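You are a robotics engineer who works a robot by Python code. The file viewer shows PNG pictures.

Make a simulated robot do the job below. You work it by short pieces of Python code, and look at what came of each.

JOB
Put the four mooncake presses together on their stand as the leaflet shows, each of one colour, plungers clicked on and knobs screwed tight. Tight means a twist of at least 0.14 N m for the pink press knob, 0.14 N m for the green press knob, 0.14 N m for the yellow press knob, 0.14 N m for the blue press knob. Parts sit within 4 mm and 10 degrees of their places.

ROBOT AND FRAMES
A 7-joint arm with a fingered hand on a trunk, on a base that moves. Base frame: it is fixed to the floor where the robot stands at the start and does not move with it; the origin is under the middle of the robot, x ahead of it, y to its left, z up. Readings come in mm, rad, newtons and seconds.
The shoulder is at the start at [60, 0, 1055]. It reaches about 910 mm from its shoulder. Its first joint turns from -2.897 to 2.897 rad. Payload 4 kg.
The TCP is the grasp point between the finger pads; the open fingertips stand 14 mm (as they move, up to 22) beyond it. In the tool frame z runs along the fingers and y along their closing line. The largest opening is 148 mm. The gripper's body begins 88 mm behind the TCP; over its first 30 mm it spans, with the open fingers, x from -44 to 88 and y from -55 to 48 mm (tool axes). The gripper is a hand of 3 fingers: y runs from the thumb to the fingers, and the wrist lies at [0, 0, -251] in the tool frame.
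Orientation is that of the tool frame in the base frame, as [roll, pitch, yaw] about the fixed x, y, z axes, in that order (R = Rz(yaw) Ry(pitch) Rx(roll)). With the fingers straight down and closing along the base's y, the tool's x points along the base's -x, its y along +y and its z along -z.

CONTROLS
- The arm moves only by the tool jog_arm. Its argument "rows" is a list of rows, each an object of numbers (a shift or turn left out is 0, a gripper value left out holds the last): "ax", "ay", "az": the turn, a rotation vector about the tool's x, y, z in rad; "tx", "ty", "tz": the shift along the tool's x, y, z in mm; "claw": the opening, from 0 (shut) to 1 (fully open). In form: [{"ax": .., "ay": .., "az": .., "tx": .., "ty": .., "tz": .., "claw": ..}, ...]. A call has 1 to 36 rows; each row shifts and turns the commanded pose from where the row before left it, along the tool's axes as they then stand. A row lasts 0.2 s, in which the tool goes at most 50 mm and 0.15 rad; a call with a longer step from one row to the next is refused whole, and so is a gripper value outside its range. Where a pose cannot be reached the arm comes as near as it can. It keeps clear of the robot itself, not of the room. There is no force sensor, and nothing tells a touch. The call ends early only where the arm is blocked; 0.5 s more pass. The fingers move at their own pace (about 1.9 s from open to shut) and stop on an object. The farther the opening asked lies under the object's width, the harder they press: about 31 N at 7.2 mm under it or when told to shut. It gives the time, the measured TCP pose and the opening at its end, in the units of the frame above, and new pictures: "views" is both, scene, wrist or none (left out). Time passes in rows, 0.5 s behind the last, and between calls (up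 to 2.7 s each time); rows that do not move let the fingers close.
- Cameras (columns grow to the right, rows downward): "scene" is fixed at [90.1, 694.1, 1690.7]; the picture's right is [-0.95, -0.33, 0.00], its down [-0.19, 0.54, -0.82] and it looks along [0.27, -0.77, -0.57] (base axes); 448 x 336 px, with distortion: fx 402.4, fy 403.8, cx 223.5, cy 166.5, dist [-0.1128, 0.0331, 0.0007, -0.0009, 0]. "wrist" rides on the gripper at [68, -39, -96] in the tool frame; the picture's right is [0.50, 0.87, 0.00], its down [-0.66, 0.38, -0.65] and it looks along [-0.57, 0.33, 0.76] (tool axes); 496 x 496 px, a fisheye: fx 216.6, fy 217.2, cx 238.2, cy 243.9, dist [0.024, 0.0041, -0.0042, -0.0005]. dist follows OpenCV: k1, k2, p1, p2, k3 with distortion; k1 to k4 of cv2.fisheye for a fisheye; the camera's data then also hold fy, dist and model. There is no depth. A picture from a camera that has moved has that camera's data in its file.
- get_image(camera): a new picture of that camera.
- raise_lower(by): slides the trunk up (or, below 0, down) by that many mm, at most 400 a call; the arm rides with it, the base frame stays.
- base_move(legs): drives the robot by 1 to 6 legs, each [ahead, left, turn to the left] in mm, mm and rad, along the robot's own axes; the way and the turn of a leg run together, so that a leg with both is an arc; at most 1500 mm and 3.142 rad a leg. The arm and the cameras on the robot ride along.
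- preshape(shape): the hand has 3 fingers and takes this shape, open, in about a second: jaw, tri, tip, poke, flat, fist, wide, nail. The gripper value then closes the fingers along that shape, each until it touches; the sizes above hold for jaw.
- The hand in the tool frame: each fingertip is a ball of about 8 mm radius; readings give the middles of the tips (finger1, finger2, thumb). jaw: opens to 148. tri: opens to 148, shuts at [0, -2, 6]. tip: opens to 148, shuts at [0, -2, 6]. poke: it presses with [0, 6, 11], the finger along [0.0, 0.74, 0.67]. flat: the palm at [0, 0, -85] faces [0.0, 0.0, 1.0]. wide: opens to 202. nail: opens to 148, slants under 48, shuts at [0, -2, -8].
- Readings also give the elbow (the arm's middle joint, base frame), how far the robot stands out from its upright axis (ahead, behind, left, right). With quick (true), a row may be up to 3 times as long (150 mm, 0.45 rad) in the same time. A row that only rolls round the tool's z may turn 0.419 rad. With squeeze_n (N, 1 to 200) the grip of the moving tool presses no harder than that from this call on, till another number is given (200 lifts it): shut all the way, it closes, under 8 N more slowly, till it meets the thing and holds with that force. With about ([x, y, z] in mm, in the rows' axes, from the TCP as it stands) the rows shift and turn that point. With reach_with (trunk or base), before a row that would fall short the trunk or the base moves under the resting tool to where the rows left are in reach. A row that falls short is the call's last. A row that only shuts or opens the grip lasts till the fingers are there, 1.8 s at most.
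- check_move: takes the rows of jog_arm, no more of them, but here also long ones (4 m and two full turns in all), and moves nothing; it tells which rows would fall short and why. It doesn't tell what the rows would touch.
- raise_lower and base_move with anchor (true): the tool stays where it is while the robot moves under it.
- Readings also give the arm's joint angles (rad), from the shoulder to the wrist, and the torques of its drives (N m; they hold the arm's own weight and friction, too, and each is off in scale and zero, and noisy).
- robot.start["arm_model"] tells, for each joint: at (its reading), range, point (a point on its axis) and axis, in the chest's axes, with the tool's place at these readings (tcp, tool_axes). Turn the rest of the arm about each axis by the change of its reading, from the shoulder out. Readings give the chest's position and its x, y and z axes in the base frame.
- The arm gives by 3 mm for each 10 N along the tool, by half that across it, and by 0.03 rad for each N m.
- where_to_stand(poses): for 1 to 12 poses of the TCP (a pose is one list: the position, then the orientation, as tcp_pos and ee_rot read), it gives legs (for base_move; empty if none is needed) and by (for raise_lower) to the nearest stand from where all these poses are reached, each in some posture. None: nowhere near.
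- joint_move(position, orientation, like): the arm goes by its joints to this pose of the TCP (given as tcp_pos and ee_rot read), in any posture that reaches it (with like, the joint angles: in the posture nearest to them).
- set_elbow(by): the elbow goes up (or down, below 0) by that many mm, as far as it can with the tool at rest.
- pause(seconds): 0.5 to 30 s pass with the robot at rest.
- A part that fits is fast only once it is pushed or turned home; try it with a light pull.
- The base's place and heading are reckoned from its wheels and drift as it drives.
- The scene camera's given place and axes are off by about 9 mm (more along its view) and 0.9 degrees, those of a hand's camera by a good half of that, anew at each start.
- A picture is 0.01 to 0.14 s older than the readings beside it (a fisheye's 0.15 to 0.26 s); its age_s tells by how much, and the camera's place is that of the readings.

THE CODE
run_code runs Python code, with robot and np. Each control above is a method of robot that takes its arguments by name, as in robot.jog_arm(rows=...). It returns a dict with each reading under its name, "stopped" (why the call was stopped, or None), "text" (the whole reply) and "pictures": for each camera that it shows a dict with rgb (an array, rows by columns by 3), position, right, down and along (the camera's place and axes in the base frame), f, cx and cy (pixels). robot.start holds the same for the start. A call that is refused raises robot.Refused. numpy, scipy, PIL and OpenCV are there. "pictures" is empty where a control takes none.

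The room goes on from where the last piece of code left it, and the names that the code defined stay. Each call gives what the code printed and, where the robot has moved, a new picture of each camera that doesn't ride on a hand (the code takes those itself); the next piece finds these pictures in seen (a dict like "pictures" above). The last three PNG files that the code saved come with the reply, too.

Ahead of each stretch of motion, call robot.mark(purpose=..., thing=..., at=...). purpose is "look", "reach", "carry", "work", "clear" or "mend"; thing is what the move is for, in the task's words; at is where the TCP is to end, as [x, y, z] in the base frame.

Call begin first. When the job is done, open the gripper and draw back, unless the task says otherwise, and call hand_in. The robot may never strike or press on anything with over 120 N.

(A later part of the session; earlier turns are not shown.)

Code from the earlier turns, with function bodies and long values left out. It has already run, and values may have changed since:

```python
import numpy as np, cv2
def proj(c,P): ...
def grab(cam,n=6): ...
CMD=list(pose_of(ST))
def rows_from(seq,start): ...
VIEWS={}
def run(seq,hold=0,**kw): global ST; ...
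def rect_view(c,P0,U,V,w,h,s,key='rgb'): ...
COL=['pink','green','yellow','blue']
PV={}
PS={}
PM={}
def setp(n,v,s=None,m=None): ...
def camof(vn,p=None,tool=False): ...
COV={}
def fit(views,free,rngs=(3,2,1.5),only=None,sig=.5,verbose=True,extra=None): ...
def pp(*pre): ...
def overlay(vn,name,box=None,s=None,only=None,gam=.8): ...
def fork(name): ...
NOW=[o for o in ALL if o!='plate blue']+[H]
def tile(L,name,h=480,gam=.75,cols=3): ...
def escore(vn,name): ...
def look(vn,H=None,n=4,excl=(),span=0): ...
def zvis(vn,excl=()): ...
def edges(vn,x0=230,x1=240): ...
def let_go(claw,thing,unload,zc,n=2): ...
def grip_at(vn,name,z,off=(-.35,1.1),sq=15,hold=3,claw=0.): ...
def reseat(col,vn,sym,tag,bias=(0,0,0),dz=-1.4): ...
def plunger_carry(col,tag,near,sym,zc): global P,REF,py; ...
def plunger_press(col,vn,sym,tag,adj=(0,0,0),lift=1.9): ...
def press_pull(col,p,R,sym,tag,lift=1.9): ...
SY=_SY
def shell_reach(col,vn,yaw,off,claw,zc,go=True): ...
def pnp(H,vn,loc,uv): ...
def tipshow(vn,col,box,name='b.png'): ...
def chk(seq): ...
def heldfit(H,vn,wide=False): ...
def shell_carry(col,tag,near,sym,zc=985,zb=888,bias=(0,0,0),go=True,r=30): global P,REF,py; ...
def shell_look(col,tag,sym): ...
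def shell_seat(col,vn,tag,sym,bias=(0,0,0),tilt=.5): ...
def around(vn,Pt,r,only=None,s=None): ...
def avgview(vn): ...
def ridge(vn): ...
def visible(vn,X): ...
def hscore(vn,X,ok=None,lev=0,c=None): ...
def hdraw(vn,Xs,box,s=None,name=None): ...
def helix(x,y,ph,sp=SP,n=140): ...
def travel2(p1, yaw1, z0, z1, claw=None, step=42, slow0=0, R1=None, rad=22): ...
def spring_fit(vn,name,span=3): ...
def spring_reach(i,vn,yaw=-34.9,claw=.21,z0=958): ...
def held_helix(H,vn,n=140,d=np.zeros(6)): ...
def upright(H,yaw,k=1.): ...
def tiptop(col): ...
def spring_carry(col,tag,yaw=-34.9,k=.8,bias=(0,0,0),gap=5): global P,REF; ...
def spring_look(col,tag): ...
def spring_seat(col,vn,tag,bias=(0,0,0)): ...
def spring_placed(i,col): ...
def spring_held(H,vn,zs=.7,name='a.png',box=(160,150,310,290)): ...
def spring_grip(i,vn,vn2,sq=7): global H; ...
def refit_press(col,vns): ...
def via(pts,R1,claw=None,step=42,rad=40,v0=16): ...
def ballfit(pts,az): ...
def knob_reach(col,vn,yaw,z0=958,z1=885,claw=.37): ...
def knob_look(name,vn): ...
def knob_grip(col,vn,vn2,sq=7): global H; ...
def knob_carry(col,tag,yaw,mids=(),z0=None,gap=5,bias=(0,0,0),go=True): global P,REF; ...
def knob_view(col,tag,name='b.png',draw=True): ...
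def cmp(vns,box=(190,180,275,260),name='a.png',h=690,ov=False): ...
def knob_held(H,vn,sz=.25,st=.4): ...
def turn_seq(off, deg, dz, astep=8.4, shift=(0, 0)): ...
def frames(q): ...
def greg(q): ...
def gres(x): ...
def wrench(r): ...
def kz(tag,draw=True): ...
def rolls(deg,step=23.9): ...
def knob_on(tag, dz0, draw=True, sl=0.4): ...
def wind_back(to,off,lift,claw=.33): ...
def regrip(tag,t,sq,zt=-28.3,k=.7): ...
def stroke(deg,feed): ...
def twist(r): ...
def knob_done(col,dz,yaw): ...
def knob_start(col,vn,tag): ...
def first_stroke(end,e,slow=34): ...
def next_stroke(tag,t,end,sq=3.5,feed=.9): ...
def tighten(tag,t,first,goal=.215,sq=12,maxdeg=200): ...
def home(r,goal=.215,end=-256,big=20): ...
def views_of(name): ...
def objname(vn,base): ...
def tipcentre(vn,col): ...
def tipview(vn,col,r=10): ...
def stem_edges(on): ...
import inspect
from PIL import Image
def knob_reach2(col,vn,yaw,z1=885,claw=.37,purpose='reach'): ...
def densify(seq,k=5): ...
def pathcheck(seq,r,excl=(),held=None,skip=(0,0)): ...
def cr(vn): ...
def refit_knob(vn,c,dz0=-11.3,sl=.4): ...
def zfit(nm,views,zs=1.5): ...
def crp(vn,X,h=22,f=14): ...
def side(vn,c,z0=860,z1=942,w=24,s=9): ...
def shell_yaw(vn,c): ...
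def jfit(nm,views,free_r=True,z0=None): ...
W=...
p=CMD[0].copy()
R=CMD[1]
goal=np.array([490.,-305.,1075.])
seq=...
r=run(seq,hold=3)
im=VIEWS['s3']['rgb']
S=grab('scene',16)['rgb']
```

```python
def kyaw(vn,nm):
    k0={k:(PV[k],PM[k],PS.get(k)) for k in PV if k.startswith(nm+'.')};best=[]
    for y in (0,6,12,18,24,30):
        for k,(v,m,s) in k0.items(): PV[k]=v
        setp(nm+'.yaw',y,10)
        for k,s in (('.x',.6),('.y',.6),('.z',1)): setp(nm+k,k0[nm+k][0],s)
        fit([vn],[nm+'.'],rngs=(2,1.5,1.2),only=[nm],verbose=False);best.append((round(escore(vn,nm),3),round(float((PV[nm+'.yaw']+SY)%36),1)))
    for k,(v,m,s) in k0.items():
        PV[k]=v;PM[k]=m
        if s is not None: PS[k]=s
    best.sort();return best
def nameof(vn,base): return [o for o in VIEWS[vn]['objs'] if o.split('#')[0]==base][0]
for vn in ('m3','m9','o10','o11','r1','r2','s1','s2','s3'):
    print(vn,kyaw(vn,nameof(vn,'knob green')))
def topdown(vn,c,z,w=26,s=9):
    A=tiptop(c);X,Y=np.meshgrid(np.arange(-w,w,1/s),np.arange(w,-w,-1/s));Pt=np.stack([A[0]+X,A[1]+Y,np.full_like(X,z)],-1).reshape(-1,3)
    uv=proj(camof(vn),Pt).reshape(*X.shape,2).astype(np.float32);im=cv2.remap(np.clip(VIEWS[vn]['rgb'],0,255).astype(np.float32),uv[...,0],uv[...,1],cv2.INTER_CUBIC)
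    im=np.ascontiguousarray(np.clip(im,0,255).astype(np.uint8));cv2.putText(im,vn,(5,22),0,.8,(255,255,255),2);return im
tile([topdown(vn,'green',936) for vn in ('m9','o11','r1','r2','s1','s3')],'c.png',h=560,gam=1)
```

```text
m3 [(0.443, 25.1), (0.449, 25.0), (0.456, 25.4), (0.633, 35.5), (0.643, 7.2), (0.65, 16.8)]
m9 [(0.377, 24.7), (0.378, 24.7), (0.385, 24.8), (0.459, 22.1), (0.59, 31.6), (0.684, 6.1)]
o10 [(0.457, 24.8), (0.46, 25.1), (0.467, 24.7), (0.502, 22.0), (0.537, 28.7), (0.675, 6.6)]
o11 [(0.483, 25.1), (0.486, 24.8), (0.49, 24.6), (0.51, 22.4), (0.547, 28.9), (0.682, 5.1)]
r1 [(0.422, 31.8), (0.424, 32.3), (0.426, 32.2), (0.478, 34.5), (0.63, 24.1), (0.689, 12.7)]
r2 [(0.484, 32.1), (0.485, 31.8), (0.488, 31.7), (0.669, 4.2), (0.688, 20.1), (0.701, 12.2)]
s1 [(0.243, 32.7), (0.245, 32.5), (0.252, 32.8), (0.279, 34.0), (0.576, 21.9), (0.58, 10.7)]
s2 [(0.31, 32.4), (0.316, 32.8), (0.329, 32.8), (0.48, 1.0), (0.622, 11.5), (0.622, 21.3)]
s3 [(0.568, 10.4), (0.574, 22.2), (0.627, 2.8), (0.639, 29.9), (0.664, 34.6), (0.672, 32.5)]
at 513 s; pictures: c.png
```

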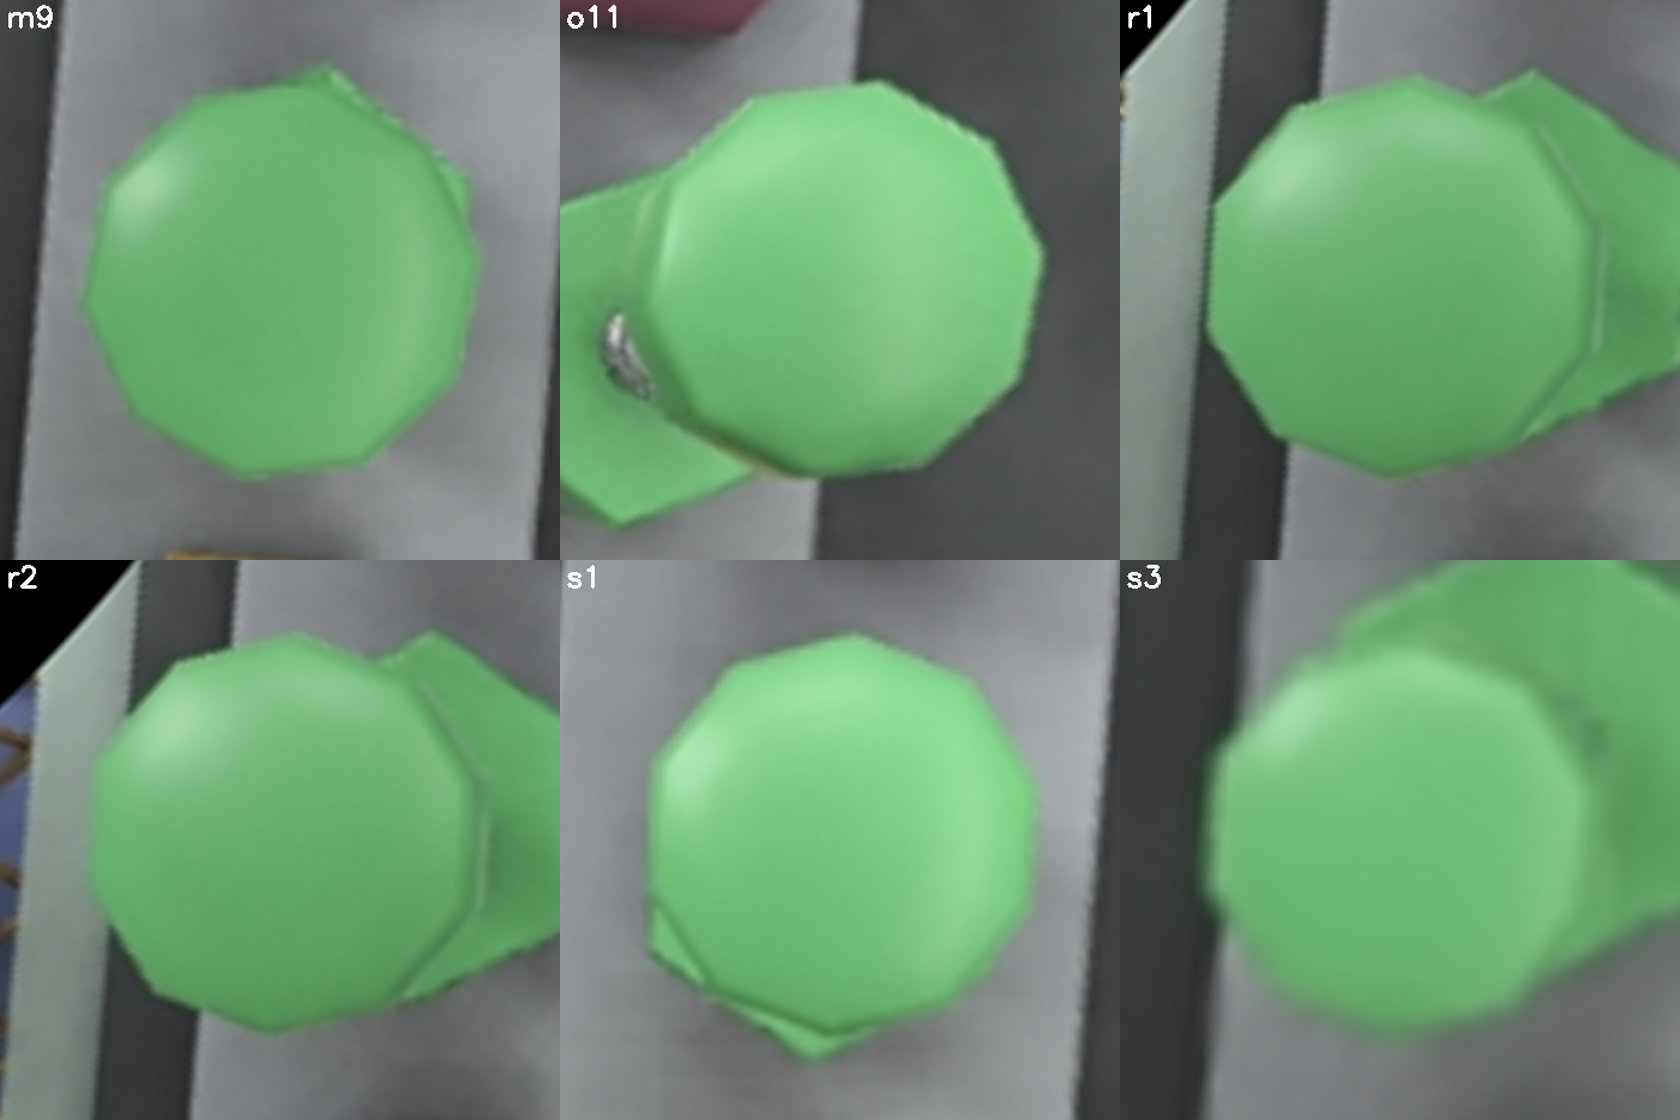

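```python
for c,y in (('green',32.4),('pink',21.),('yellow',20.),('blue',19.7)):
    nm='knob '+c;setp(nm+'.yaw',y-SY,2);setp(nm+'.x',0,.5);setp(nm+'.y',(1.5-COL.index(c))*PV['st_sp'],.5);setp(nm+'.z',104.9,2)
VIEWS['q16']['objs']=list(NOW)
V=['s1','s3','r2','q16']
fit(V,[v+'.' for v in V]+['knob %s.'%c for c in COL],rngs=(2,1.5,1.2),verbose=False)
for c in COL:
    nm='knob '+c;print(nm,'x %.2f dy %.2f z %.2f (sd %.2f) world yaw %.1f'%(PV[nm+'.x'],PV[nm+'.y']-(1.5-COL.index(c))*PV['st_sp'],PV[nm+'.z'],COV.get(nm+'.z',0),(PV[nm+'.yaw']+SY)%36))
for c in COL:
    nm='shell '+c
    for k,s in (('.x',.5),('.y',.5),('.z',1.5),('.yaw',2)): setp(nm+k,PV[nm+k],s)
fit(V,[v+'.' for v in V]+['knob %s.'%c for c in COL]+['shell %s.'%c for c in COL],rngs=(2,1.5,1.2),verbose=False)
for c in COL:
    for nm in ('shell '+c,'knob '+c): print(nm,'x %.2f dy %.2f z %.2f (sd %.2f) yaw %.1f'%(PV[nm+'.x'],PV[nm+'.y']-(1.5-COL.index(c))*PV['st_sp'],PV[nm+'.z'],COV.get(nm+'.z',0),PV[nm+'.yaw']))
```

```text
knob pink x 0.21 dy 0.01 z 104.48 (sd 1.05) world yaw 20.7
knob green x 0.26 dy 0.42 z 105.79 (sd 0.18) world yaw 32.4
knob yellow x 0.12 dy 0.22 z 104.90 (sd 0.16) world yaw 20.5
knob blue x 0.32 dy -0.06 z 105.23 (sd 0.28) world yaw 19.6
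shell pink x -0.17 dy 0.17 z 17.69 (sd 0.63) yaw 0.8
knob pink x 0.11 dy -0.10 z 104.32 (sd 1.06) yaw 25.7
shell green x 0.08 dy 0.06 z 17.77 (sd 0.68) yaw 2.8
knob green x 0.24 dy 0.04 z 105.96 (sd 0.19) yaw 37.3
shell yellow x 0.12 dy -0.24 z 19.42 (sd 0.49) yaw -0.5
knob yellow x 0.16 dy -0.03 z 105.05 (sd 0.17) yaw 25.4
shell blue x -0.00 dy -0.22 z 18.88 (sd 0.49) yaw 4.4
knob blue x 0.37 dy -0.23 z 105.32 (sd 0.28) yaw 24.5
at 513 s; pictures: none, as the robot has not moved
```

Request:
hand_in()

```text
Handed in.
```

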